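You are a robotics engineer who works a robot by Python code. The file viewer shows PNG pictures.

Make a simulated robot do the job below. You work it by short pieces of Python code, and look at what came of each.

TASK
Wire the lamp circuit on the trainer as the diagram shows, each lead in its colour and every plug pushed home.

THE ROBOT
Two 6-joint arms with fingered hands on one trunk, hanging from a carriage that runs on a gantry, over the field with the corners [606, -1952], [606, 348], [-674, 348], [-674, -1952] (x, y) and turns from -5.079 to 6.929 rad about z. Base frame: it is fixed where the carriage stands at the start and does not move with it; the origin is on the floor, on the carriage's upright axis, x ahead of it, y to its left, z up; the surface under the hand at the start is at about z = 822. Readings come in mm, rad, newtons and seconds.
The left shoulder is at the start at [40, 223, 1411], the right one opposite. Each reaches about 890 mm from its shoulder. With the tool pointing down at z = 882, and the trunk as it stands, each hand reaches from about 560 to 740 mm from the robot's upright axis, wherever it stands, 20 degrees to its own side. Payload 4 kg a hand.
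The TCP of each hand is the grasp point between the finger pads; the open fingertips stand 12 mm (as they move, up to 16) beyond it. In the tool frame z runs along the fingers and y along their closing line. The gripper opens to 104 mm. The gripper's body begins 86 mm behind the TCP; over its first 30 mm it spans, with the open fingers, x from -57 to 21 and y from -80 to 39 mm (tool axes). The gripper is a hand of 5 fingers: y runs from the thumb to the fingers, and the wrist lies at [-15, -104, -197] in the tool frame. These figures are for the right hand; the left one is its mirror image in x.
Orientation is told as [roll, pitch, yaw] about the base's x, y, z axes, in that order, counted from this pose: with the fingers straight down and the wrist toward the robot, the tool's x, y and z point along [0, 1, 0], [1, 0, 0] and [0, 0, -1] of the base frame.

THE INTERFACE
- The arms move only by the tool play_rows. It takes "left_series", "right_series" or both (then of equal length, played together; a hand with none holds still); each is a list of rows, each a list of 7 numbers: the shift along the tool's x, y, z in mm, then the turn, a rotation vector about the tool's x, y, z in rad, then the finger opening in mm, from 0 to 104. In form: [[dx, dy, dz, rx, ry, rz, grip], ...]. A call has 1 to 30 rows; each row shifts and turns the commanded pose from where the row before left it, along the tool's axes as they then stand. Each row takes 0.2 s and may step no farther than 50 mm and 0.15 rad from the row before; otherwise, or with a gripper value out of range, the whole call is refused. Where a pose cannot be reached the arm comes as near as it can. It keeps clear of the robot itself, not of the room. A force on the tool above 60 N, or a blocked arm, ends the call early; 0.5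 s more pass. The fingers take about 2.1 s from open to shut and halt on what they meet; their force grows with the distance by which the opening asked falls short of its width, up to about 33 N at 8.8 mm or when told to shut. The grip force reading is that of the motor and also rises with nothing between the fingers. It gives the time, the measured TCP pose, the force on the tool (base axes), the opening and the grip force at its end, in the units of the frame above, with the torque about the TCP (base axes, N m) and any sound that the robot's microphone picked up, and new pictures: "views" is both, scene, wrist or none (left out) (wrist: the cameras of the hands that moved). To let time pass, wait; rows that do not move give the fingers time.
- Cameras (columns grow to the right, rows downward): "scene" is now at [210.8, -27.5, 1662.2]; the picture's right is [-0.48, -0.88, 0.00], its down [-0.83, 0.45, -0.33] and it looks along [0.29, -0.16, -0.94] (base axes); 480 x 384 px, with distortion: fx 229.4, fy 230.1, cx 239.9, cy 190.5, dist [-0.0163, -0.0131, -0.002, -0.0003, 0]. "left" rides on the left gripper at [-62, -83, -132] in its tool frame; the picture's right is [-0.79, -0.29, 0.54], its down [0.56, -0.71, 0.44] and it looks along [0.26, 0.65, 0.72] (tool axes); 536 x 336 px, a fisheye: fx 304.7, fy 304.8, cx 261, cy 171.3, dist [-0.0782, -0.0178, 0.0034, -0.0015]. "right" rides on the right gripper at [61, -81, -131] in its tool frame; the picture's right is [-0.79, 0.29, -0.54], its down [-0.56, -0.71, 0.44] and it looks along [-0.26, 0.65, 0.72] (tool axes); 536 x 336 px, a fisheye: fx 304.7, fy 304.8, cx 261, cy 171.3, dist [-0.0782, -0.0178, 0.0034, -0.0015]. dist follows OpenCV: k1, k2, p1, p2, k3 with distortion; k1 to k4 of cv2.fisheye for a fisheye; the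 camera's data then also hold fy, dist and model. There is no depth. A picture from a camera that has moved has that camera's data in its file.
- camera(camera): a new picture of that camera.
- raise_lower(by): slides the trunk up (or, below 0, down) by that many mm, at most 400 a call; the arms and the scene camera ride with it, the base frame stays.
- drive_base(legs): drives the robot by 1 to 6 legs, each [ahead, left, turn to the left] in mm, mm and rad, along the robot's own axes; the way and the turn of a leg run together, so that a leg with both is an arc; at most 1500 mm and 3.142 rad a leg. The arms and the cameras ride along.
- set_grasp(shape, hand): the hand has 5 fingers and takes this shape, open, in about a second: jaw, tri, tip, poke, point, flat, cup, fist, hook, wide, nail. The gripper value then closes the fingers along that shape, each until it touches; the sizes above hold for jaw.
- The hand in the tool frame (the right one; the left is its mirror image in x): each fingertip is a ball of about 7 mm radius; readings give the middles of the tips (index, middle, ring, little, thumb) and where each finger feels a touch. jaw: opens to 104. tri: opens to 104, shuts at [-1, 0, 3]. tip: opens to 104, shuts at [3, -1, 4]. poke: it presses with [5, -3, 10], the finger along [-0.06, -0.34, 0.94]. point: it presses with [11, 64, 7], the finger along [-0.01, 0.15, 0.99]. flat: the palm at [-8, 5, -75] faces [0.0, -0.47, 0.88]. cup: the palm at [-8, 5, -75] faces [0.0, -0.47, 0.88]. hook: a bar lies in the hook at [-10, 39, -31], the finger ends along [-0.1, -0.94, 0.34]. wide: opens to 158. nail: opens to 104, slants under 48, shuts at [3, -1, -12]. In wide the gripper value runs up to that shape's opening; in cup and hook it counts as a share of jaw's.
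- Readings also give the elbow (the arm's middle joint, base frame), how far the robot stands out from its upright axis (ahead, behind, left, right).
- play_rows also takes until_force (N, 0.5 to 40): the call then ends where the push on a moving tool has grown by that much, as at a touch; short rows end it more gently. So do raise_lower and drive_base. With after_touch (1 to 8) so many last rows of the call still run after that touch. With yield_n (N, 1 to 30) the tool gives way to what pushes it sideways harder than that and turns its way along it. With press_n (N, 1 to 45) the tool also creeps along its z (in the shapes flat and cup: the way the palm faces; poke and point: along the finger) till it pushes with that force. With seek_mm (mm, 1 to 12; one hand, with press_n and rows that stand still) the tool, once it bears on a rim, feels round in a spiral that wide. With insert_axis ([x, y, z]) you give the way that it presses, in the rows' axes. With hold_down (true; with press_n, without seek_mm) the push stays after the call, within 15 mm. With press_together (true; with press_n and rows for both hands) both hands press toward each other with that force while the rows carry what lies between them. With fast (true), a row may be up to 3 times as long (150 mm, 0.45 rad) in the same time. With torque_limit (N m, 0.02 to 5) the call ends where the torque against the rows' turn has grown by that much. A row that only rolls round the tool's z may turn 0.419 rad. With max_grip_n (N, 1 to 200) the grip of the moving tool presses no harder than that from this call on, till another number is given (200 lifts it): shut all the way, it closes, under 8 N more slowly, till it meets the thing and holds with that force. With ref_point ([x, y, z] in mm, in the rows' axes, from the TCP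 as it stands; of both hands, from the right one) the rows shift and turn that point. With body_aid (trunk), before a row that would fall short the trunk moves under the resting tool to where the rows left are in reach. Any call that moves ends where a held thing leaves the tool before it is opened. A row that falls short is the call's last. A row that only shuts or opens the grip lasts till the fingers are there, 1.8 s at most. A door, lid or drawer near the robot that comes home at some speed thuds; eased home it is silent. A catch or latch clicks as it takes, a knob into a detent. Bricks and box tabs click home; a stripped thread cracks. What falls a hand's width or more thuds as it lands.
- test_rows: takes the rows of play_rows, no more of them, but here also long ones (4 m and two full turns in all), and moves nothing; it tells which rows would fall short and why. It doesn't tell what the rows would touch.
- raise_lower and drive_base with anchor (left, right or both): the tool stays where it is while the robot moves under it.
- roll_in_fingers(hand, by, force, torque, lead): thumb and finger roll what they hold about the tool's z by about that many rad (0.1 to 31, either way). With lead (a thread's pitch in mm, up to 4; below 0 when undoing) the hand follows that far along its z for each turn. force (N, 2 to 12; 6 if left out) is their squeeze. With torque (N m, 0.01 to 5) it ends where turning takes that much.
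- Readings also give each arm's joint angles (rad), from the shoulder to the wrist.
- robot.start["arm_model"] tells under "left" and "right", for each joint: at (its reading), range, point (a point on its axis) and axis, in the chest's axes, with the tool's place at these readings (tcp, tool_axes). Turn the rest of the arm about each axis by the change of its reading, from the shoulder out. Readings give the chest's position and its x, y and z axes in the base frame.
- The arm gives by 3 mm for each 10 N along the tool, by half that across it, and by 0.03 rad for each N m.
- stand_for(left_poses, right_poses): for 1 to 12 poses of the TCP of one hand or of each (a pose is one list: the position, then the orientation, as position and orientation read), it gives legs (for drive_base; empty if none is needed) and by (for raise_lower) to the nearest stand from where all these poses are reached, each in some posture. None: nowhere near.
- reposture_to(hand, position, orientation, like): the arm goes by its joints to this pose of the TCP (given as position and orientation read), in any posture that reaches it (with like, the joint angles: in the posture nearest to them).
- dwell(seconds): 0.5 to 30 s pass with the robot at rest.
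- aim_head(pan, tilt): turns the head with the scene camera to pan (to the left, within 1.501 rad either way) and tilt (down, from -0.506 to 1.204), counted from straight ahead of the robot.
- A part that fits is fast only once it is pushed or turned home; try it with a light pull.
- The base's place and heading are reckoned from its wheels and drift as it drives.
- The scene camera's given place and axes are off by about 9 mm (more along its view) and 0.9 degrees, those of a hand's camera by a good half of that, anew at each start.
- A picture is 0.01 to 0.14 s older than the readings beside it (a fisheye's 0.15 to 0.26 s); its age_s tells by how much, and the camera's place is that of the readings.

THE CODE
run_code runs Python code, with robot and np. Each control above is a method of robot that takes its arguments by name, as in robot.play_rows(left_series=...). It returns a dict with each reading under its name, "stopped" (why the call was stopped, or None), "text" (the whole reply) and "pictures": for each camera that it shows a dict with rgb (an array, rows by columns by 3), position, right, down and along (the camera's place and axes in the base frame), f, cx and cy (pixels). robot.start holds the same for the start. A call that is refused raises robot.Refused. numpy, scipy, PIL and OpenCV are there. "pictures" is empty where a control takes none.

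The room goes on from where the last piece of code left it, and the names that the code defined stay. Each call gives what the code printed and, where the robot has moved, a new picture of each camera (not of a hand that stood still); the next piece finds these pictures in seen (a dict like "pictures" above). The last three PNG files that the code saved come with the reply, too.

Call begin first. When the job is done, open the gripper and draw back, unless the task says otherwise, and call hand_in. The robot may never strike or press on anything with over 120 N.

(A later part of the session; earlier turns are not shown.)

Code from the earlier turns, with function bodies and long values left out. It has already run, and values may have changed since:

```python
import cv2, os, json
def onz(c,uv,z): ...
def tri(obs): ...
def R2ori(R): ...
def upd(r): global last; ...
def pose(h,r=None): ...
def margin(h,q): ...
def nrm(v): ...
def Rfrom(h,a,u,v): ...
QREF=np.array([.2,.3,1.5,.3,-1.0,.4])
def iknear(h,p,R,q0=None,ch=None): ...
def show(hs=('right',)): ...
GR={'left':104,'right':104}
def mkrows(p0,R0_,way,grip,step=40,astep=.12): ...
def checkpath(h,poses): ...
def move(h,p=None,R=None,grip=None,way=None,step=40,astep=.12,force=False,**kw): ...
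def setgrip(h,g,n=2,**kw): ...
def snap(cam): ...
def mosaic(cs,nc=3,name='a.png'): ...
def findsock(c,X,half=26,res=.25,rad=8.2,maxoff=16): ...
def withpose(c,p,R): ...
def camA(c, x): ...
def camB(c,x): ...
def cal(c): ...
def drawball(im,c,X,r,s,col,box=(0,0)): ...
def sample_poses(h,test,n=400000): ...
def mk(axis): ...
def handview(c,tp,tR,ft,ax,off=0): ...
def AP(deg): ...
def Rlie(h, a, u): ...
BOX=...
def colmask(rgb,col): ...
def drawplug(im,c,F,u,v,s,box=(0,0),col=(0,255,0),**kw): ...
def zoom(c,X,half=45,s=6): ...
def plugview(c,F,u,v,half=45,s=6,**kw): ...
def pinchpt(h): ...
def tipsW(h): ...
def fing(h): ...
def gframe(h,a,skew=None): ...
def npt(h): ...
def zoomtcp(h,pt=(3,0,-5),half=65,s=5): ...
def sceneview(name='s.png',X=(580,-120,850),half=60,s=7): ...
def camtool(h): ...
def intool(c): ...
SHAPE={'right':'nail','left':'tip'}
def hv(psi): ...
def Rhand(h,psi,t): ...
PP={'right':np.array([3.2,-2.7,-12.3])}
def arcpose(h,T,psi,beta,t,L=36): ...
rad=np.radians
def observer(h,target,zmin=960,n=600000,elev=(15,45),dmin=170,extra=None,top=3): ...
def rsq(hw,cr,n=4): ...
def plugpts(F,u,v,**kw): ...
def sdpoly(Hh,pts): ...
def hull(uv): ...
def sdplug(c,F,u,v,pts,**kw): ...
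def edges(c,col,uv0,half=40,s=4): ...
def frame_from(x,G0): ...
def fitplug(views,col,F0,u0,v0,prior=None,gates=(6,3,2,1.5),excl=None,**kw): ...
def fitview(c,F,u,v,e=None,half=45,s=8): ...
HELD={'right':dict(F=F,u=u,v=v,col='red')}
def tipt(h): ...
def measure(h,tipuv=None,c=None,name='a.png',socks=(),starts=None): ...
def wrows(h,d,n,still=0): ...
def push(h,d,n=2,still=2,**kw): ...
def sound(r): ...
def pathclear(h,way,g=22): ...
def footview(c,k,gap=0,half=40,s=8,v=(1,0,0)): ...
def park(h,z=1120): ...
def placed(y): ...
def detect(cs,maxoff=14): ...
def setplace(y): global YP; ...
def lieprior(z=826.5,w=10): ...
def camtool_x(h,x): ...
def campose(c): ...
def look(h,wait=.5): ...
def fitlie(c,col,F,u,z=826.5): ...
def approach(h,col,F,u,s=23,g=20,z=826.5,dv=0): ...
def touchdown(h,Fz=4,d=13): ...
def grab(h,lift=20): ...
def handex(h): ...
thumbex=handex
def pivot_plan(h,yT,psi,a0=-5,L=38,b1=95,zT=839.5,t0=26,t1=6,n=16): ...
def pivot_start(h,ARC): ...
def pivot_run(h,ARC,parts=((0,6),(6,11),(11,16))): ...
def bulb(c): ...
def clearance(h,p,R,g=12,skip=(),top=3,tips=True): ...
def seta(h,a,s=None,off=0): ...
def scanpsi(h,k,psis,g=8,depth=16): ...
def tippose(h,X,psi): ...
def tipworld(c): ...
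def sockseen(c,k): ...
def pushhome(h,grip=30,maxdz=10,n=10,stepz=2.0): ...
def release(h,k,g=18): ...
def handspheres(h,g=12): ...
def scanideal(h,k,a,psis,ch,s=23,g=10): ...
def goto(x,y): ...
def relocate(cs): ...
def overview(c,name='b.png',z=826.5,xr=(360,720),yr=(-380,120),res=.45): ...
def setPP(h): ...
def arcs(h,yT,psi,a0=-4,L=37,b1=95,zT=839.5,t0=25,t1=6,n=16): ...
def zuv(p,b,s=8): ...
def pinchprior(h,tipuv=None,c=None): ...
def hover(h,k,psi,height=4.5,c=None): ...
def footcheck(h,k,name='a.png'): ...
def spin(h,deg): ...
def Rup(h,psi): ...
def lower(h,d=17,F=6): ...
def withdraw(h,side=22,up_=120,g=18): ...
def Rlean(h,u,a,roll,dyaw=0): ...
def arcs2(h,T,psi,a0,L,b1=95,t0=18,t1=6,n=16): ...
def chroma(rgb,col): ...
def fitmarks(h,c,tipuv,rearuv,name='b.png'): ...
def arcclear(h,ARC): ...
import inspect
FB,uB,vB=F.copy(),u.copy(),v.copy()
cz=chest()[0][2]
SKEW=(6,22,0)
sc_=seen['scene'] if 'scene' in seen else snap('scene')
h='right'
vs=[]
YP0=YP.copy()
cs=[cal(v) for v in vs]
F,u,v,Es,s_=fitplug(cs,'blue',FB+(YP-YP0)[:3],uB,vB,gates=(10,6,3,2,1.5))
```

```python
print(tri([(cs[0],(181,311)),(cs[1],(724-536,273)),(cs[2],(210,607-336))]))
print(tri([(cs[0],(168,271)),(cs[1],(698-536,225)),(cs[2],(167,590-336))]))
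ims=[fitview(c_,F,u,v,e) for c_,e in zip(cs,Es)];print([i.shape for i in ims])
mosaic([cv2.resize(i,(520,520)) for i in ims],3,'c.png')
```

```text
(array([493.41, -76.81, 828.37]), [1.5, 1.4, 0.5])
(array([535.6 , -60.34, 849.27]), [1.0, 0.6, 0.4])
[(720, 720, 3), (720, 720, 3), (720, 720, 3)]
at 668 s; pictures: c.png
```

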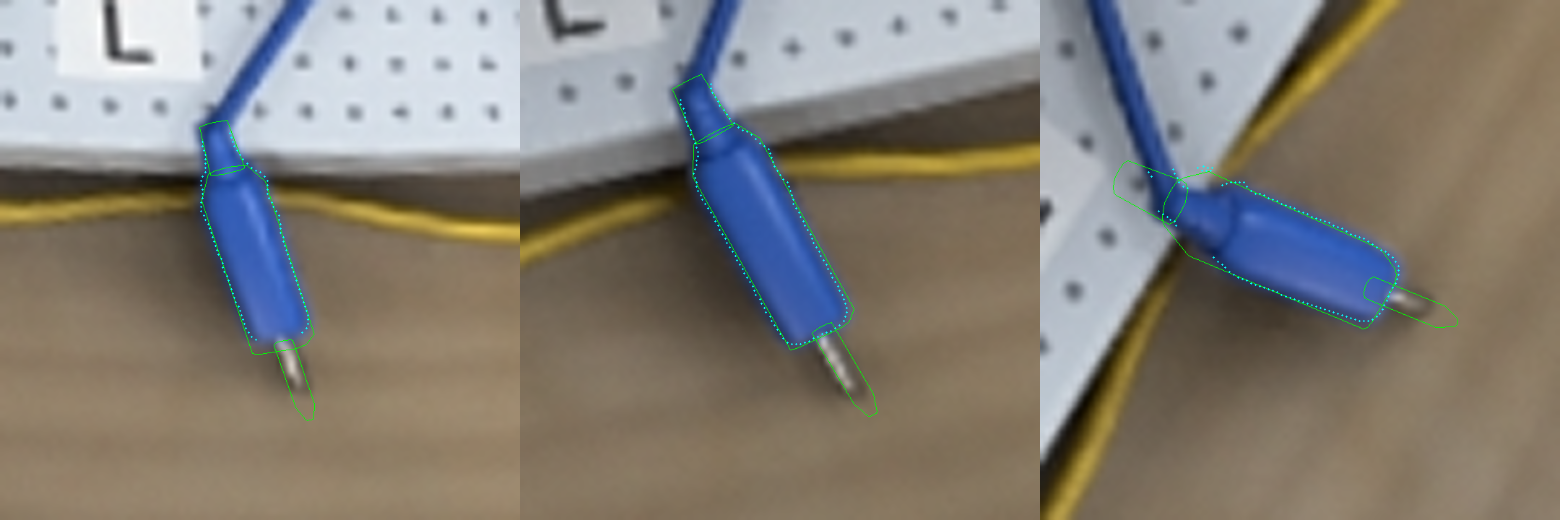

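```python
Fp=FB+(YP-YP0)[:3]
pr=lambda F,u,v: np.r_[(u-uB)*150,(F-Fp)*.6]
F,u,v,Es,s_=fitplug(cs,'blue',Fp,uB,vB,gates=(4,3,2,1.5),prior=pr);print(F,u,v,(np.abs(s_.fun)<.7).sum(),len(s_.fun))
mosaic([cv2.resize(fitview(c_,F,u,v,e),(520,520)) for c_,e in zip(cs,Es)],3,'c.png')
for a in (30,35,42):
  for dy in (-5,-9):
    for roll in (0,4):
        R=Rlean(h,u,a,roll,dy);p=F-19.5*u-R@npt(h);q,e=iknear(h,p,R,QREF)
        print(a,dy,roll,'m %.2f e %.0f'%(margin(h,q),e),clearance(h,p,R,20,skip=()))
SKEW=(6.3,21,0);print(PP)
for xT in (590,):
    ARC=arcs2(h,[xT,-131+YP[1]+.5,858],rad(0),35,37,b1=91,t0=10,t1=4);arcclear(h,ARC)
ARC=arcs(h,-75,rad(78),a0=35,L=38,b1=93,t0=8);arcclear(h,ARC)
SKEW=(6,22,0)
```

```text
[504.33 -75.12 826.18] [-0.75 -0.36 -0.55] [ 0.07 -0.88  0.47] 246 330
30 -5 0 m 0.28 e 0 [(0.2, 'board', 5), (7.9, 'table', 0), (33.3, 'switch', 7)]
30 -5 4 m 0.26 e 0 [(2.3, 'board', 5), (8.5, 'table', 12), (35.2, 'brk', 19)]
30 -9 0 m 0.27 e 0 [(2.7, 'board', 5), (7.9, 'table', 0), (34.0, 'brk', 19)]
30 -9 4 m 0.26 e 0 [(4.7, 'board', 3), (8.5, 'table', 12), (32.2, 'brk', 19)]
35 -5 0 m 0.27 e 0 [(-1.0, 'board', 5), (8.0, 'table', 0), (31.5, 'switch', 7)]
35 -5 4 m 0.26 e 0 [(1.3, 'board', 5), (8.4, 'table', 12), (31.7, 'brk', 19)]
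35 -9 0 m 0.27 e 0 [(1.6, 'board', 5), (8.0, 'table', 0), (30.4, 'brk', 19)]
35 -9 4 m 0.25 e 0 [(3.7, 'board', 5), (8.4, 'table', 12), (28.7, 'brk', 19)]
42 -5 0 m 0.26 e 0 [(-2.6, 'board', 5), (8.2, 'table', 0), (27.2, 'brk', 21)]
42 -5 4 m 0.25 e 0 [(-0.1, 'board', 5), (8.2, 'table', 12), (25.1, 'brk', 21)]
42 -9 0 m 0.27 e 0 [(-0.1, 'board', 5), (8.2, 'table', 0), (25.2, 'brk', 21)]
42 -9 4 m 0.25 e 0 [(2.1, 'board', 5), (8.2, 'table', 12), (22.9, 'brk', 21)]
{'right': array([  3.7 ,  -2.15, -12.4 ]), 'left': array([ -3.55,  -1.75, -13.05])}
[(13.7, 'rocker'), (17.4, 'switch'), (25.6, 'board'), (38.3, 'plug_OUT'), (38.4, 'plug_R2_96')] [(0.65, 0), (0.67, 0)]
[(18.9, 'board'), (31.0, 'brk'), (35.2, 'brk2'), (36.5, 'table'), (43.1, 'switch')] [(0.57, 0), (0.56, 0)]
at 668 s; pictures: c.png
```

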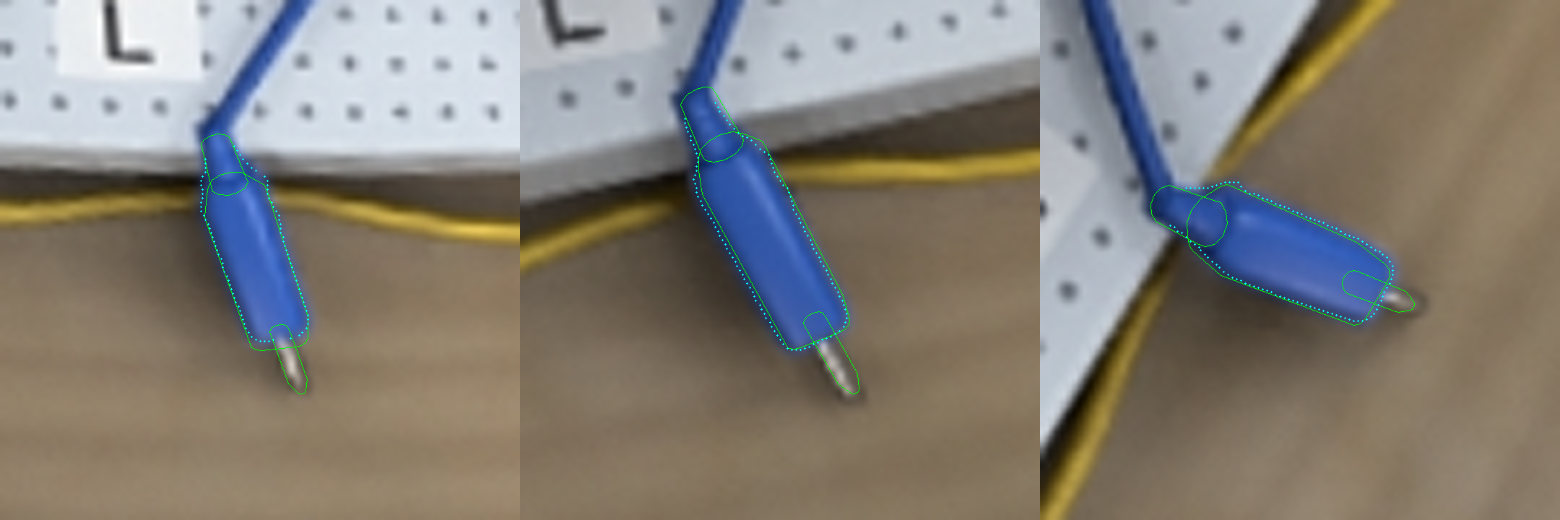

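```python
pr=lambda F,u,v: np.r_[(u-uB)*100,((F+16*u)[2]-822.3)*30]
F,u,v,Es,s_=fitplug(cs,'blue',Fp,uB,vB,gates=(4,3,2,1.5),prior=pr);print(F,u,v,(np.abs(s_.fun)<.7).sum(),len(s_.fun))
R=Rlean(h,u,35,3,-8);G=F-20*u;p=G-R@npt(h);print(G,clearance(h,p,R,20,skip=()))
r=move(h,p+[-4,0,30],R,step=10,until_force=3);show([h])
c=look(h);cc=cal(c)
F2,u2,v2,Es,s_=fitplug(cs[1:]+[cc],'blue',F,u,v,gates=(5,3,2,1.5),prior=pr);print(F2,u2,v2,(np.abs(s_.fun)<.7).sum(),len(s_.fun))
F3,u3,v3,Es3,s_=fitplug([cc],'blue',F,u,v,gates=(5,3,2,1.5),prior=pr);print(F3,u3,v3,(np.abs(s_.fun)<.7).sum(),len(s_.fun))
mosaic([fitview(cc,F2,u2,v2,Es[-1]),fitview(cc,F3,u3,v3,Es3[-1])],2,'c.png')
print(campose(c)[0],pose(h)[0])
```

```text
[504.46 -73.7  830.44] [-0.79 -0.35 -0.51] [ 0.08 -0.88  0.47] 223 343
[520.2  -66.73 840.61] [(2.3, 'board', 3), (12.1, 'table', 12), (25.3, 'brk', 19)]
right [511.2 -67.2 858.7] [-0.076, -0.069, -1.585] F [-0.1, -0.2, -0.2] w 19.7 gf 0.1 q [ 0.11 -0.17  1.35 -0.88 -1.58  1.64] m 0.24
[504.45 -73.5  830.47] [-0.78 -0.35 -0.51] [ 0.14 -0.9   0.41] 210 354
[505.75 -72.67 831.26] [-0.74 -0.38 -0.56] [ 0.14 -0.9   0.41] 110 119
[511.19 -68.   858.76] [511.2 -67.2 858.8]
at 672 s; pictures: scene, right, c.png
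```

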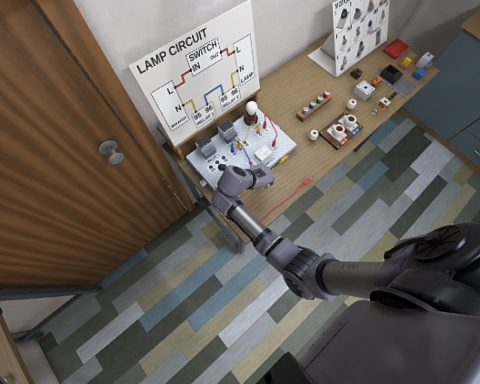

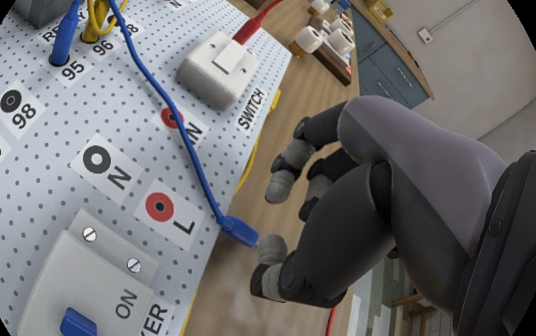

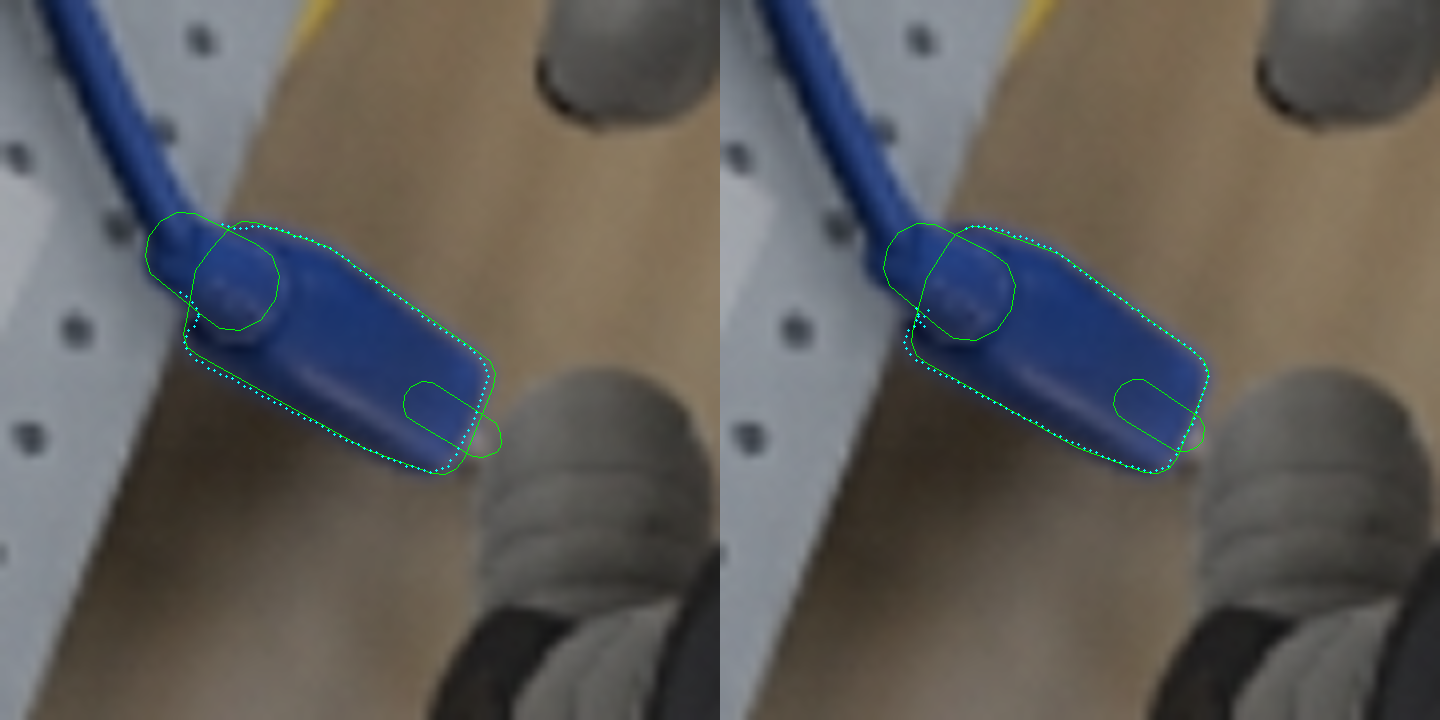

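```python
F=(F2+F3)/2;u=nrm(u2+u3);v=v3
for a in (25,35):
  for dy in (-4,0,4):
    for roll in (12,18,25):
        R=Rlean(h,u,a,roll,dy);p=F-20*u-R@npt(h);q,e=iknear(h,p,R,QREF)
        vv=R@gframe(h,rad(a))[:,1]
        print(a,dy,roll,'mis %.0f'%np.degrees(np.arccos(vv@v)),'m %.2f e %.0f'%(margin(h,q),e),clearance(h,p,R,20,skip=()))
```

```text
25 -4 12 mis 16 m 0.23 e 0 [(3.8, 'board', 2), (11.2, 'table', 12), (34.4, 'brk', 19)]
25 -4 18 mis 10 m 0.22 e 0 [(5.3, 'board', 0), (8.7, 'table', 15), (32.3, 'brk', 19)]
25 -4 25 mis 4 m 0.20 e 0 [(3.0, 'board', 17), (4.9, 'table', 15), (28.9, 'lever', 72)]
25 0 12 mis 17 m 0.23 e 0 [(2.0, 'board', 2), (11.2, 'table', 12), (37.8, 'brk', 19)]
25 0 18 mis 11 m 0.22 e 0 [(4.0, 'board', 1), (8.7, 'table', 15), (35.9, 'brk', 19)]
25 0 25 mis 4 m 0.21 e 0 [(4.9, 'table', 15), (5.4, 'board', 0), (30.7, 'lever', 72)]
25 4 12 mis 20 m 0.24 e 0 [(0.1, 'board', 3), (11.2, 'table', 12), (38.3, 'switch', 7)]
25 4 18 mis 14 m 0.23 e 0 [(2.3, 'board', 2), (8.7, 'table', 15), (39.4, 'brk', 19)]
25 4 25 mis 7 m 0.21 e 0 [(4.2, 'board', 0), (4.9, 'table', 15), (33.9, 'lever', 72)]
35 -4 12 mis 16 m 0.23 e 0 [(3.1, 'board', 2), (10.6, 'table', 15), (27.0, 'brk', 21)]
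35 -4 18 mis 10 m 0.21 e 0 [(2.5, 'board', 17), (7.3, 'table', 15), (24.1, 'brk', 21)]
35 -4 25 mis 4 m 0.20 e 0 [(-1.8, 'board', 18), (3.5, 'table', 15), (16.3, 'lever', 72)]
35 0 12 mis 17 m 0.23 e 0 [(1.3, 'board', 2), (10.6, 'table', 15), (29.9, 'brk', 21)]
35 0 18 mis 11 m 0.21 e 0 [(3.5, 'board', 2), (7.3, 'table', 15), (24.5, 'lever', 72)]
35 0 25 mis 4 m 0.20 e 0 [(1.5, 'board', 18), (3.5, 'table', 15), (16.7, 'lever', 72)]
35 4 12 mis 20 m 0.23 e 0 [(-0.5, 'board', 2), (10.6, 'table', 15), (31.3, 'lever', 72)]
35 4 18 mis 14 m 0.22 e 0 [(1.8, 'board', 2), (7.3, 'table', 15), (24.7, 'lever', 72)]
35 4 25 mis 7 m 0.21 e 0 [(3.5, 'table', 15), (4.1, 'board', 1), (17.6, 'lever', 72)]
at 672 s; pictures: none, as the robot has not moved
```

```python
R=Rlean(h,u,30,21,0);G=F-20.5*u;p=G-R@npt(h)
pw,Rw=campose(c);pm,Rm=pose(h);dp=pm-pw;print(dp)
w_=R@gframe(h,rad(30))[:,2];w_=w_*np.sign(w_[2]);print(w_)
way=[(p+dp+26*w_,R),(p+dp+13*w_,R)]
print(pathclear(h,way+[(p,R)],20))
r=move(h,way=way,step=5,astep=.06,until_force=3);show([h]);fing(h)
c=look(h);cc=cal(c)
F3,u3,v3,Es3,s_=fitplug([cc],'blue',F,u,v,gates=(5,3,2,1.5),prior=pr);print(F3,u3,v3,(np.abs(s_.fun)<.7).sum(),len(s_.fun),F)
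pw,Rw=campose(c);print('pinch in plug frame',np.array([u3,v3,np.cross(u3,v3)])@(pw+Rw@npt(h)-F3))
mosaic([fitview(cc,F3,u3,v3,Es3[-1])],1,'c.png')
```

```text
[0.01 0.8  0.04]
[-0.61  0.11  0.79]
((4.2, 'board', 1), (0.18387950628979144, np.float64(0.002172408850349114), np.float64(0.0709326563329924)))
right [504.5 -66.2 853.7] [0.052, -0.192, -1.595] F [0.4, 0.4, 0.4] w 19.7 gf 0.1 q [ 0.03 -0.2   1.34 -1.05 -1.45  1.8 ] m 0.2
  tips [  7.3  16.8 -12. ] [  0.5 -18.6 -13.5] touch None
[504.76 -73.36 830.91] [-0.76 -0.36 -0.54] [ 0.13 -0.89  0.43] 124 136 [505.1  -73.08 830.87]
pinch in plug frame [-24.91   7.52  25.5 ]
at 674 s; pictures: scene, right, c.png
```

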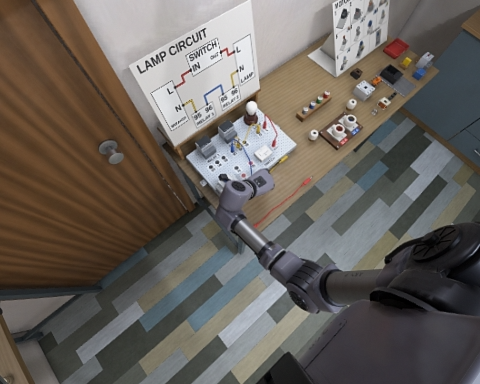

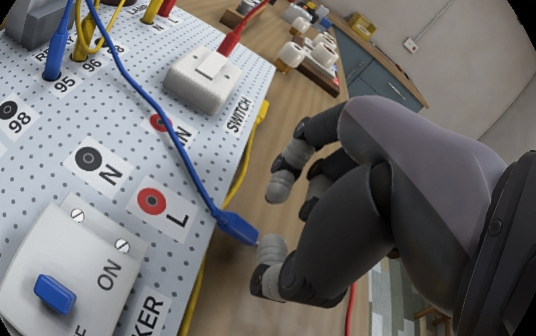

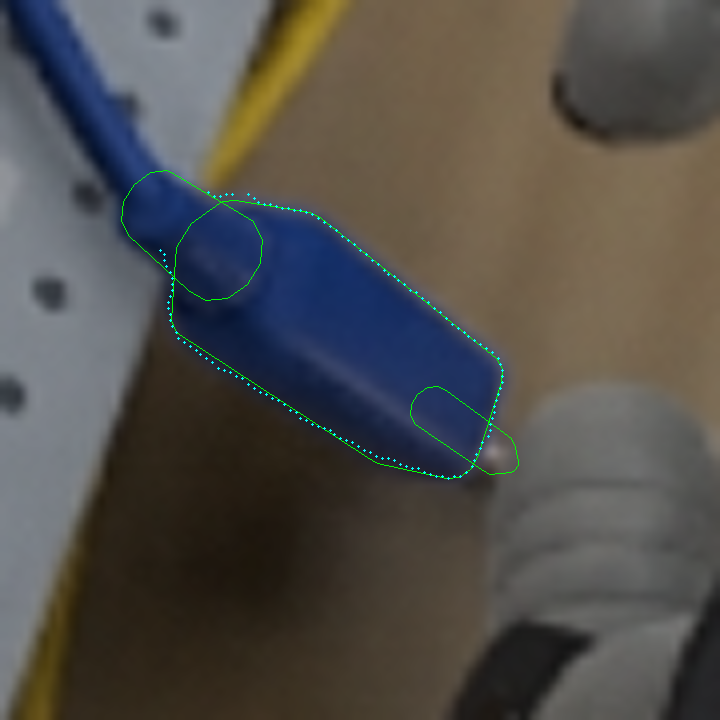

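```python
print(r['stopped']); print(r['text'][:1500]); print(way[0][0],way[1][0],p,pose(h)[0])
```

```text
None
time: 673.5
left_position: [613.5, 648.8, 1119.6]
left_orientation: [0.005, -0.001, -0.003]
left_contact_force: [-0.2, -0.7, -0.1]
left_ft_torque: [0.0, 0.0, 0.02]
left_grip_width: 18.5
left_finger_force: 0.1
left_shape: nail
left_fingertips: [[-7.4, 16.5, -11.5], [10.4, -4.5, -46.2], [26.1, -7.6, -55.7], [41.6, -10.3, -62.4], [-0.1, -16.6, -13.2]]
left_joint angles: [0.283, 0.59, 0.0, 2.025, 0.546, -1.592, 0.239]
left_elbow: [245.0, 664.1, 1141.7]
right_position: [504.5, -66.2, 853.7]
right_orientation: [0.052, -0.192, -1.595]
right_contact_force: [0.4, 0.4, 0.4]
right_ft_torque: [-0.03, 0.0, -0.02]
right_grip_width: 19.7
right_finger_force: 0.1
right_shape: nail
right_fingertips: [[7.3, 16.8, -12.0], [-9.9, -2.5, -47.5], [-26.2, -7.1, -56.5], [-41.9, -9.5, -62.1], [0.5, -18.6, -13.5]]
right_joint angles: [0.028, -0.202, 0.0, 1.337, -1.054, -1.45, 1.803]
right_elbow: [176.1, 92.1, 1071.4]
right hand out of reach, approached as far as the arm can: row 4 (row 4: the arm would meet the robot's body; short by 2.0 mm and 0.052 rad)
right joints allow a turn about the tool's z of: [1.222, -3.84]
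trunk travel left (down, up): [-740.0, 60.0]
robot x, y, heading: [91.8, 250.7, 0.003]
stands out: [578.0, 94.0, 488.0, 366.0]
chest position: [95.2, 247.0, 1407.3]
chest axes: [[1.0, 0.0031, -0.0001], [-0.0031, 1.0, 0.0001], [0.0001, -0.0001, 1.0]]
head pan, tilt: [-0.698, 1.201]
[502.44 -66.57 850.34] [510.33 -67.95 840.1 ] [518.21 -70.12 829.82] [504.7 -66.4 853.7]
at 674 s; pictures: none, as the robot has not moved
```

```python
Rg=R.copy();pg=p.copy()
pm,Rm=pose(h)
r=move(h,pm+[-15,-5,60],Rm,step=10,until_force=3);show([h])
def short(r):
    for l in r['text'].split('\n'):
        if 'reach' in l or 'short' in l: print('!!',l)
short(r)
print(robot.stand_for(right_poses=[list(pg)+list(R2ori(Rg))])['text'])
pl,Rl=pose('left');move('left',pl+[-20,-70,0],Rl)
YP0=YP.copy()
goto(85,320);show(['left','right'])
```

```text
right [504.6 -66.9 854.7] [0.052, -0.192, -1.595] F [-0.1, -0.1, 0.4] w 19.7 gf 0.1 q [ 0.03 -0.2   1.34 -1.05 -1.45  1.8 ] m 0.2
!! right hand out of reach, approached as far as the arm can: row 1 (row 1: the arm would meet the robot's body; short by 8.0 mm and 0.0 rad)
legs: []
by: -100.0
base [86.1, 320.3, 1407.4] [1.0, 0.0014, 0.0]
left [ 583.1  650.  1118.4] [0.005, 0.0, -0.005] F [0.5, -0.1, -0.5] w 18.5 gf 0.0 q [ 0.28  0.3   2.15  0.29 -1.77  0.16] m 0.24
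right [494.1   5.  853.7] [0.052, -0.192, -1.597] F [0.2, 0.3, -0.1] w 19.7 gf 0.2 q [ 0.03 -0.2   1.34 -1.05 -1.45  1.8 ] m 0.2
at 677 s; pictures: scene, right, left
```

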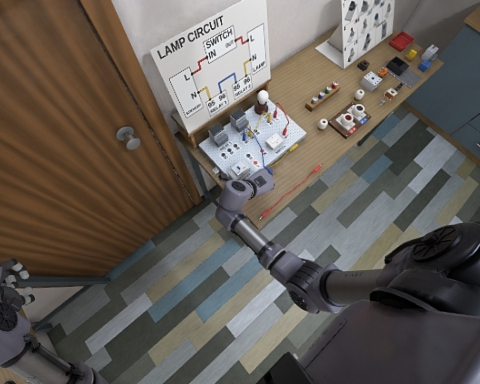

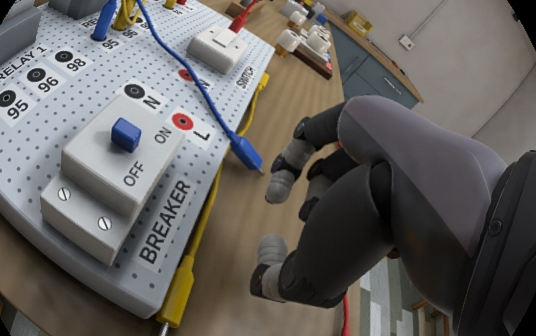

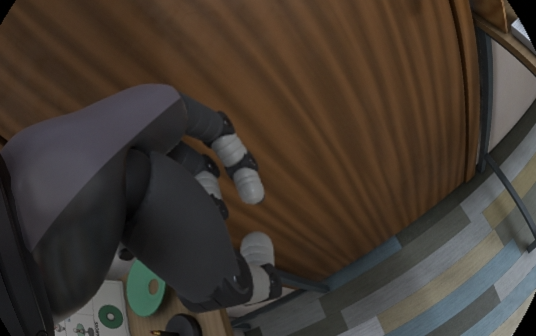

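```python
def isshort(r): return [l for l in r['text'].split('\n') if 'out of reach' in l or 'short by' in l]
def move(h,p=None,R=None,grip=None,way=None,step=40,astep=.12,force=False,**kw):
    p0,Rc=pose(h)
    if grip is not None: GR[h]=grip
    if way is None: way=[(p0 if p is None else p,Rc if R is None else R)]
    rows,poses=mkrows(p0,Rc,way,GR[h],step,astep)
    mm,e,dm,q=checkpath(h,poses)
    if (e>1 or mm<0.01 or dm>.6) and not force:
        raise Exception('path bad: margin %.2f err %.1f dq %.2f'%(mm,e,dm))
    for i in range(0,len(rows),30):
        r=upd(robot.play_rows(**{h+'_series':rows[i:i+30]},**kw))
        if isshort(r): raise Exception(str(isshort(r)))
        if r['stopped']: print('STOPPED',r['stopped']);break
    return r
def test(h,way,step=40,astep=.12):
    p0,Rc=pose(h);rows,poses=mkrows(p0,Rc,way,GR[h],step,astep)
    t=robot.test_rows(**{h+'_series':rows[:30]});print(len(rows),t['text'][:400])
pm,Rm=pose(h)
way=[(pm+[0,-30,15],Rm),(pm+[5,-75,45],Rm)]
test(h,way,10);test(h,way+[(pg+26*w_,Rg),(pg,Rg)],15)
print(pathclear(h,way,20))
```

```text
10 every row is in reach
right fingertips at the last pose, as now bent (base frame): [[505.0, -85.0, 915.0], [487.0, -58.0, 945.0], [471.0, -52.0, 952.0], [455.0, -49.0, 957.0], [499.0, -50.0, 909.0]]
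13 every row is in reach
right fingertips at the last pose, as now bent (base frame): [[523.0, -83.0, 848.0], [502.0, -54.0, 873.0], [486.0, -48.0, 879.0], [469.0, -44.0, 882.0], [517.0, -49.0, 838.0]]
((33.1, 'board', 15), (0.2155379849825609, np.float64(4.743998115650525e-05), np.float64(0.018941201924717044)))
at 677 s; pictures: scene
```

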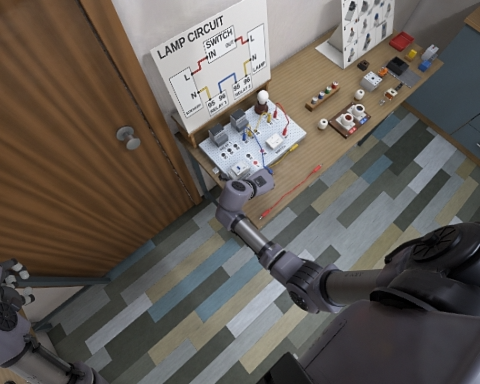

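```python
vs=[look(h)]
r=move(h,way=way,step=10,until_force=3);show([h]);vs.append(look(h))
r=move(h,pose(h)[0]+[10,-20,20],Rhand(h,rad(-35),0),step=10,until_force=3);vs.append(look(h))
relocate(vs);dY=(YP-YP0)[:3];print(dY)
r=move(h,pg+dY+28*w_,Rg,step=10,until_force=3);show([h]);c=look(h);cc=cal(c)
F3,u3,v3,Es3,s_=fitplug([cc],'blue',F+dY,u,v,gates=(6,3,2,1.5),prior=pr);print(F3,u3,v3,(np.abs(s_.fun)<.7).sum(),len(s_.fun),F+dY)
pw,Rw=campose(c);print('pinch in plug frame',np.array([u3,v3,np.cross(u3,v3)])@(pw+Rw@npt(h)-F3))
mosaic([fitview(cc,F3,u3,v3,Es3[-1])],1,'c.png')
```

```text
right [499.  -69.4 898.6] [0.052, -0.192, -1.597] F [0.3, 0.3, -0.1] w 19.7 gf 0.1 q [ 0.04 -0.04  1.5  -0.88 -1.53  1.64] m 0.36
place 12 [-0.09 -0.98  0.24] -0.2 0.38
[-0.6  -0.08  0.09]
right [500.  -66.3 852.5] [0.139, -0.277, -1.598] F [-0.5, 0.6, 0.0] w 19.7 gf 0.1 q [ 0.01 -0.06  1.32 -1.02 -1.35  1.88] m 0.34
[505.26 -72.38 830.96] [-0.76 -0.36 -0.54] [ 0.13 -0.9   0.42] 141 154 [504.5  -73.16 830.96]
pinch in plug frame [-20.43   4.64  27.89]
at 688 s; pictures: scene, right, c.png
```

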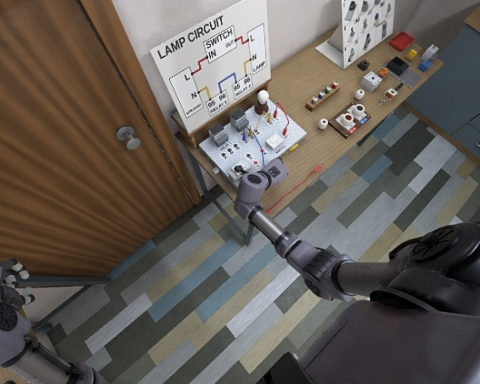

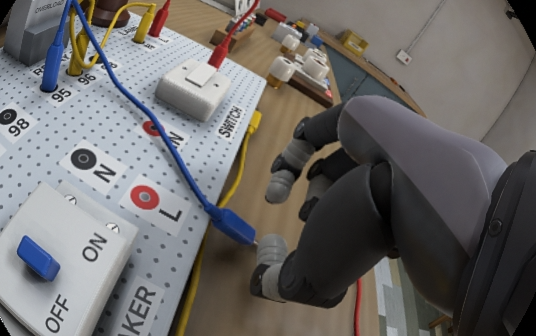

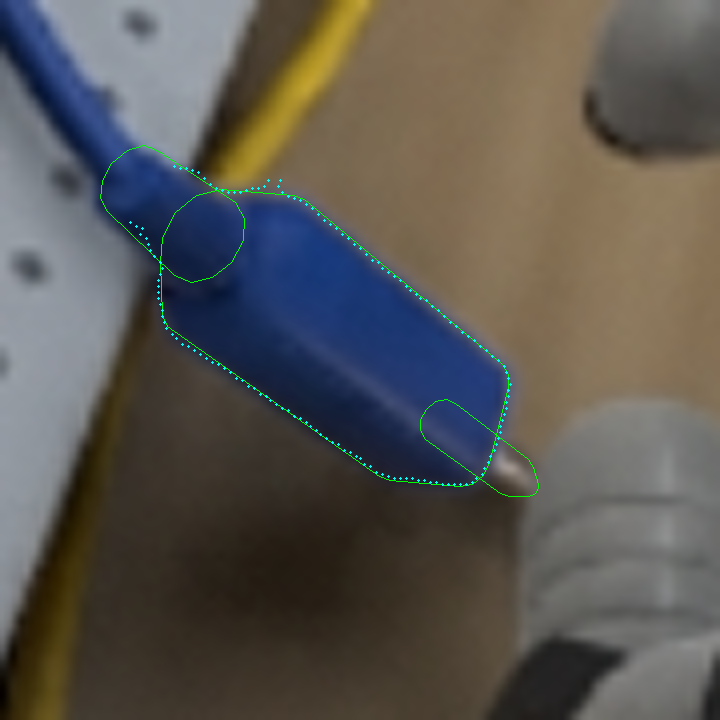

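```python
F,u,v=F3,u3,v3;wv=np.cross(u,v);G=F-20.5*u+1.0*wv
pm,Rm=pose(h);tgt=pm+(G-(pw+Rw@npt(h)));print(tgt,clearance(h,tgt,Rm,20))
r=move(h,way=[(tgt+12*wv,Rm),(tgt,Rm)],step=2.5,until_force=3);show([h]);fing(h)
c=look(h);cc=cal(c)
F3,u3,v3,Es3,s_=fitplug([cc],'blue',F,u,v,gates=(4,3,2,1.5),prior=pr,excl=thumbex(h));print(F3,u3,v3,(np.abs(s_.fun)<.7).sum(),len(s_.fun))
pw,Rw=campose(c);print('pinch in plug frame',np.array([u3,v3,np.cross(u3,v3)])@(pw+Rw@npt(h)-F3))
mosaic([fitview(cc,F3,u3,v3,Es3[-1])],1,'c.png')
```

```text
[517.11 -68.28 831.3 ] [(4.6, 'board', 1), (8.1, 'table', 15), (30.0, 'lever', 72)]
right [517.7 -68.  831.2] [0.138, -0.277, -1.597] F [0.2, 0.5, -1.0] w 19.7 gf 0.0 q [ 0.07 -0.05  1.18 -1.03 -1.31  1.95] m 0.35
  tips [  7.3  16.8 -12. ] [  0.5 -18.6 -13.5] touch None
[505.02 -72.12 831.14] [-0.74 -0.38 -0.55] [ 0.14 -0.89  0.42] 104 116
pinch in plug frame [-18.73   0.86  -0.22]
at 691 s; pictures: scene, right, c.png
```

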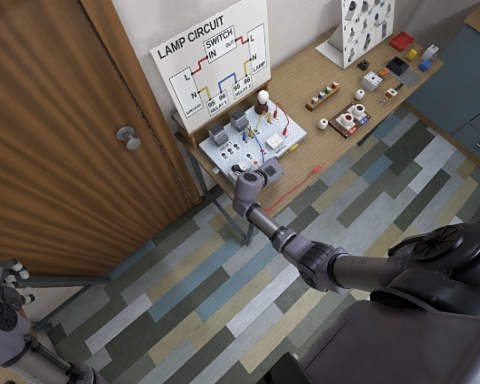

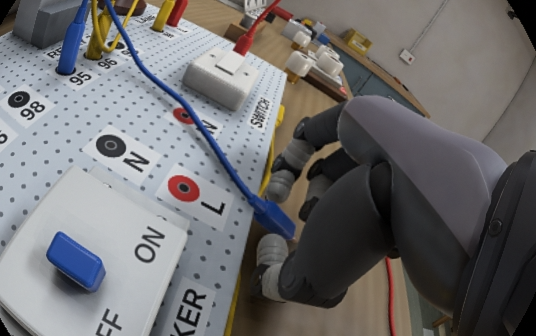

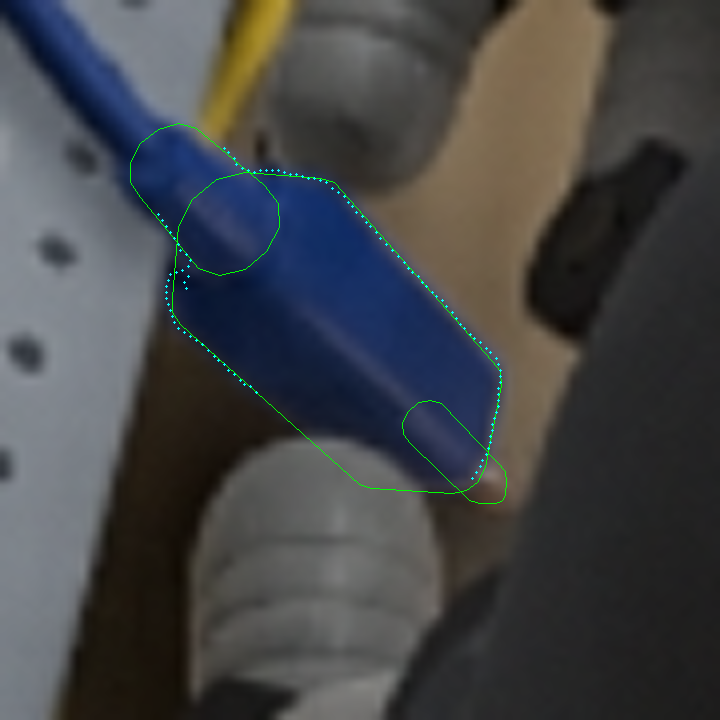

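```python
push(h,list(-1.3*u+.5*wv),n=1,still=1)
setgrip(h,0,6,max_grip_n=5);show([h]);fing(h);ims=[zoomtcp(h,pt=npt(h),half=50)]
setgrip(h,0,4,max_grip_n=9);show([h]);fing(h);ims.append(zoomtcp(h,pt=npt(h),half=50))
r=push(h,[0,0,36],n=6,still=2);print(isshort(r));show([h]);fing(h);ims.append(zoomtcp(h,pt=npt(h),half=50))
mosaic(ims,3,'a.png')
```

```text
right [518.1 -68.  832.1] [0.137, -0.276, -1.597] F [0.1, 0.5, 0.3] w 7.8 gf 5.0 q [ 0.07 -0.05  1.18 -1.03 -1.31  1.95] m 0.35
  tips [  7.6   9.4 -10.8] [ -0.1 -12.9 -13. ] touch [[4.8, 5.7, -11.2], None, None, None, [1.1, -6.6, -11.6]]
right [518.1 -68.1 832. ] [0.137, -0.276, -1.597] F [1.0, 0.5, -0.7] w 7.6 gf 8.8 q [ 0.07 -0.05  1.18 -1.03 -1.31  1.95] m 0.35
  tips [  6.4   9.5 -12.2] [  0.6 -12.3 -14. ] touch [[3.5, 4.2, -8.5], None, None, None, [2.4, -7.3, -12.2]]
[]
right [516.7 -66.7 867.5] [0.137, -0.276, -1.597] F [-0.3, 0.6, -0.8] w 7.6 gf 9.1 q [ 0.05 -0.06  1.32 -1.01 -1.38  1.84] m 0.34
  tips [  6.4   9.5 -12.2] [  0.6 -12.3 -14. ] touch [[3.6, 5.3, -9.0], None, None, None, [2.1, -6.6, -11.8]]
at 696 s; pictures: scene, right, a.png
```

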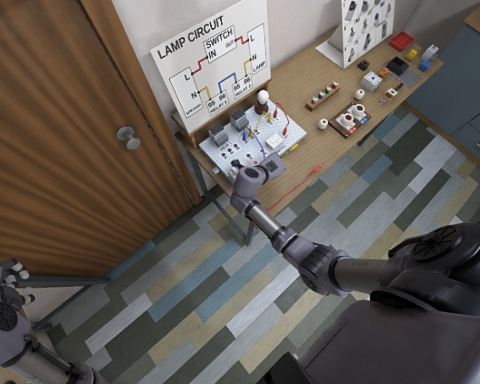

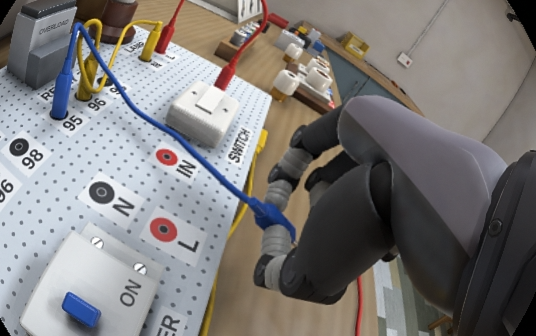

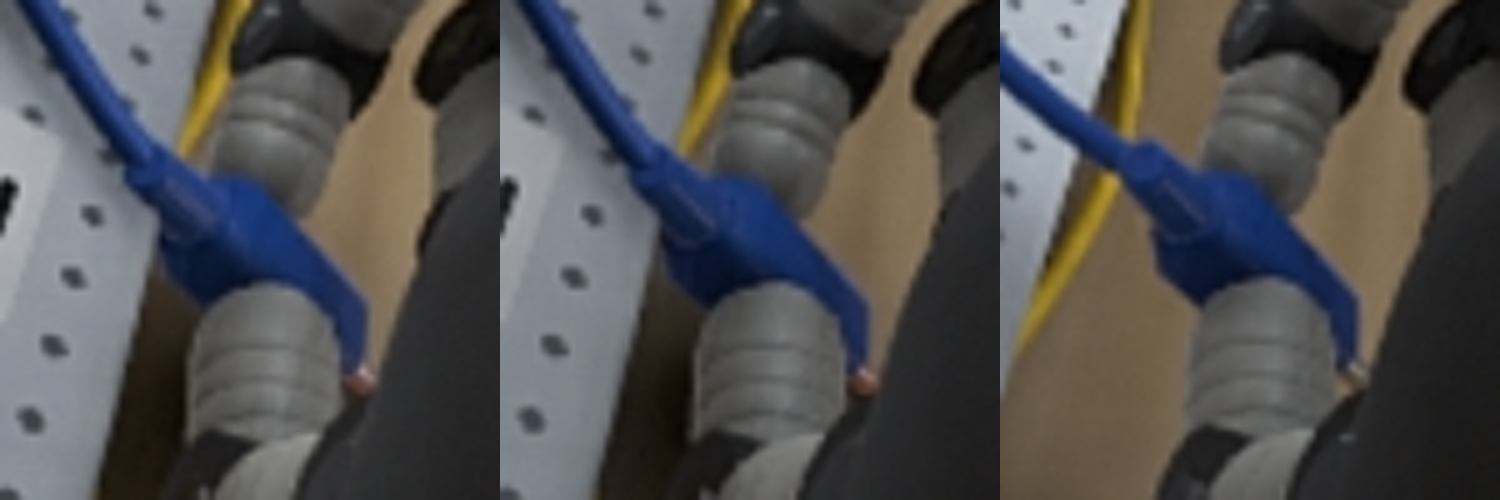

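```python
setPP(h);SKEW=(6.3,21,0);HELD[h]=dict(col='blue',s=21);seta(h,30)
c=measure(h,starts=[0,-8,8])
uu=HELD[h]['u'];a0=np.degrees(np.arctan2(uu[2],-uu[0]));print('a0',a0,'L',np.linalg.norm(tipt(h)-PP[h]))
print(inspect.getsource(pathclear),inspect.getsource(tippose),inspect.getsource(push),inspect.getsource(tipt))
```

```text
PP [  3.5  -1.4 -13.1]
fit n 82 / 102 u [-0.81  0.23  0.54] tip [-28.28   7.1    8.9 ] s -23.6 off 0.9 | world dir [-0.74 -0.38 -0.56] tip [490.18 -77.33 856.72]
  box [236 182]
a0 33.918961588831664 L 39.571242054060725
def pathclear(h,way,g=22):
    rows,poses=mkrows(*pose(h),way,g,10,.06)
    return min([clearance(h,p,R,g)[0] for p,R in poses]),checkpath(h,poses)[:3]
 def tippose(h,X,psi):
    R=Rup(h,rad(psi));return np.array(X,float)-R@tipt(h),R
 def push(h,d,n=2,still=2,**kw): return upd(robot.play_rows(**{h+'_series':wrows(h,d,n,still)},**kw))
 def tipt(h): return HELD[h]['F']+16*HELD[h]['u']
at 697 s; pictures: scene, a.png
```

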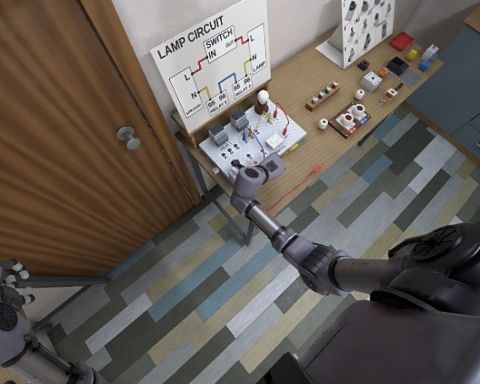

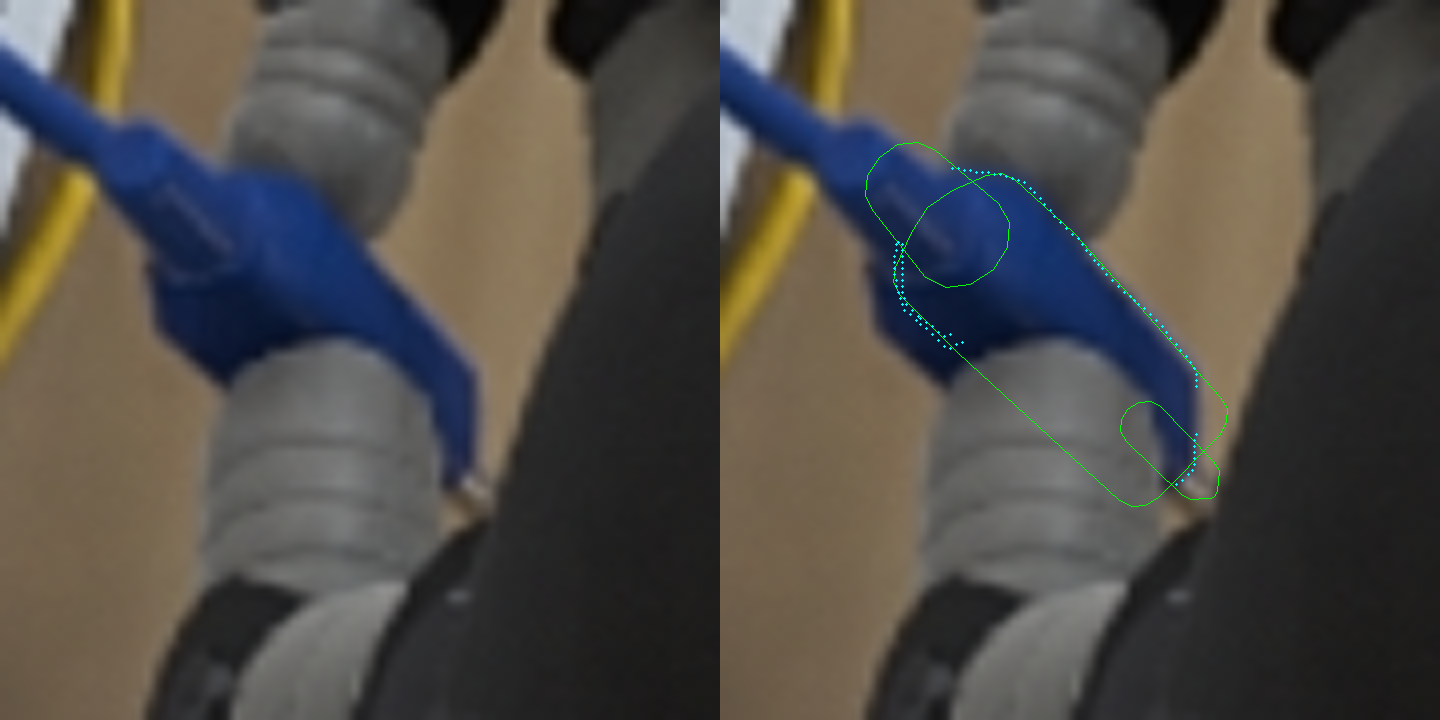

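```python
seta(h,33,s=21)
ARC=arcs2(h,[590+YP[0],-131+YP[1]+1,858],rad(0),33,37,b1=89,t0=10,t1=4);arcclear(h,ARC)
p0,R0_=ARC[0];pm,Rm=pose(h)
way=[(pm+[8,0,28],Rm),(np.array([555,-80,905.]),Rhand(h,rad(-35),rad(5))),(p0+[0,12,25],R0_)]
print(p0,pathclear(h,way,8));test(h,way,10,.07)
r=move(h,way=way,step=10,astep=.07);show([h]);fing(h)
r=move(h,p0+[0,9,0],R0_,step=4,until_force=3);show([h]);fing(h)
c=look(h);cc=cal(c);pm,Rm=pose(h);print('tip',pm+Rm@tipt(h))
mosaic([zoomtcp(h,pt=(0,0,-3),half=70,s=5)],1,'a.png')
```

```text
[(14.5, 'rocker'), (16.7, 'switch'), (23.9, 'board'), (37.9, 'plug_R2_96'), (39.5, 'plug_OUT')] [(0.81, 0), (0.84, 0)]
[ 590.24 -105.34  869.68] ((28.7, 'board', 15), (0.33976569633650266, np.float64(0.0009521548015980766), np.float64(0.07102333472373701)))
23 every row is in reach
right fingertips at the last pose, as now bent (base frame): [[602.0, -92.0, 907.0], [587.0, -113.0, 951.0], [580.0, -130.0, 955.0], [572.0, -145.0, 957.0], [580.0, -93.0, 909.0]]
right [593.1 -94.5 895.5] [0.161, 0.046, -0.292] F [0.3, 0.5, 0.5] w 6.2 gf 9.1 q [ 0.07  0.4   1.58  0.35 -1.03  0.36] m 0.8
  tips [  6.9   7.9 -11.7] [ -1.4 -12.7 -13.4] touch [[4.2, 4.3, -9.7], None, None, None, [1.1, -7.7, -11.8]]
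right [589.3 -96.9 868.8] [0.17, 0.051, -0.287] F [0.3, -0.6, 0.0] w 6.2 gf 8.9 q [ 0.07  0.39  1.5   0.37 -0.96  0.33] m 0.79
  tips [  6.9   7.9 -11.7] [ -1.4 -12.7 -13.4] touch [[3.5, 4.0, -9.8], None, None, None, [0.7, -8.1, -12.4]]
tip [ 589.06 -122.    856.61]
at 704 s; pictures: scene, right, a.png
```

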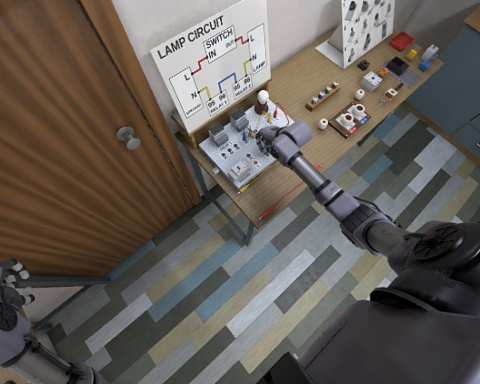

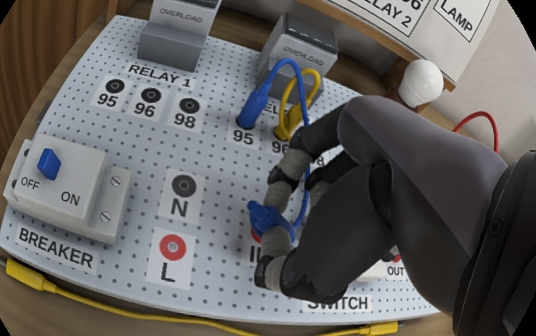

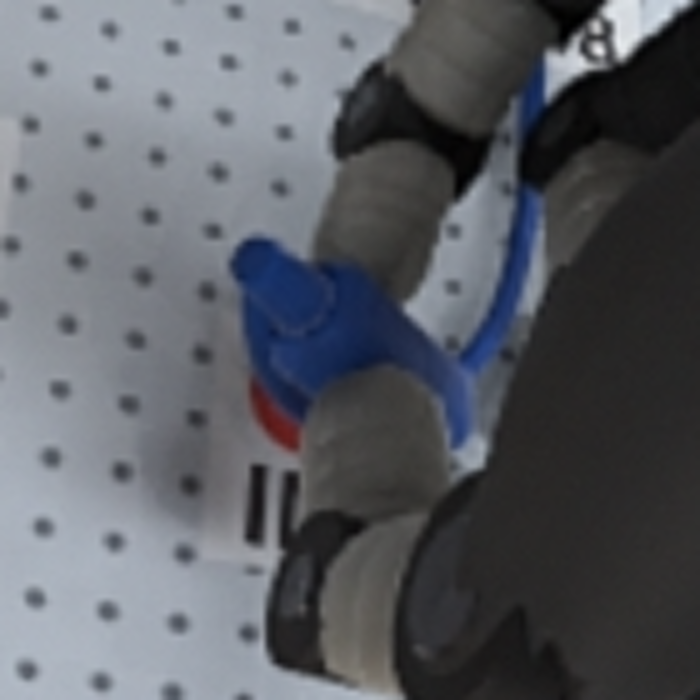

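```python
ims=pivot_run(h,ARC);mosaic(ims,3,'a.png')
```

```text
right [ 588.5 -113.3  876.7] [0.14, 0.045, -0.29] F [-0.2, 1.2, 0.2] w 6.0 gf 9.0 q [ 0.07  0.42  1.5   0.37 -0.97  0.33] m 0.82
  tips [  6.9   7.9 -11.7] [  0.4 -12.7 -12.4] touch [[4.2, 4.2, -9.5], None, None, None, [1.3, -8.0, -12.4]]
right [ 591.2 -121.9  879.8] [0.097, 0.029, -0.29] F [0.4, 0.7, 0.3] w 5.9 gf 9.3 q [ 0.07  0.42  1.5   0.33 -0.96  0.33] m 0.82
  tips [  6.9   7.9 -11.7] [  0.4 -12.7 -12.4] touch [[5.3, 4.7, -11.5], None, None, None, [2.1, -8.0, -11.2]]
right [ 590.5 -135.1  881.7] [0.065, 0.017, -0.293] F [1.6, 1.3, -0.5] w 5.8 gf 8.8 q [ 0.07  0.44  1.49  0.31 -0.95  0.32] m 0.84
  tips [  6.9   7.9 -11.7] [  0.4 -12.7 -12.4] touch [[5.1, 4.4, -10.6], None, None, None, [2.0, -7.5, -10.6]]
at 713 s; pictures: scene, right, a.png
```

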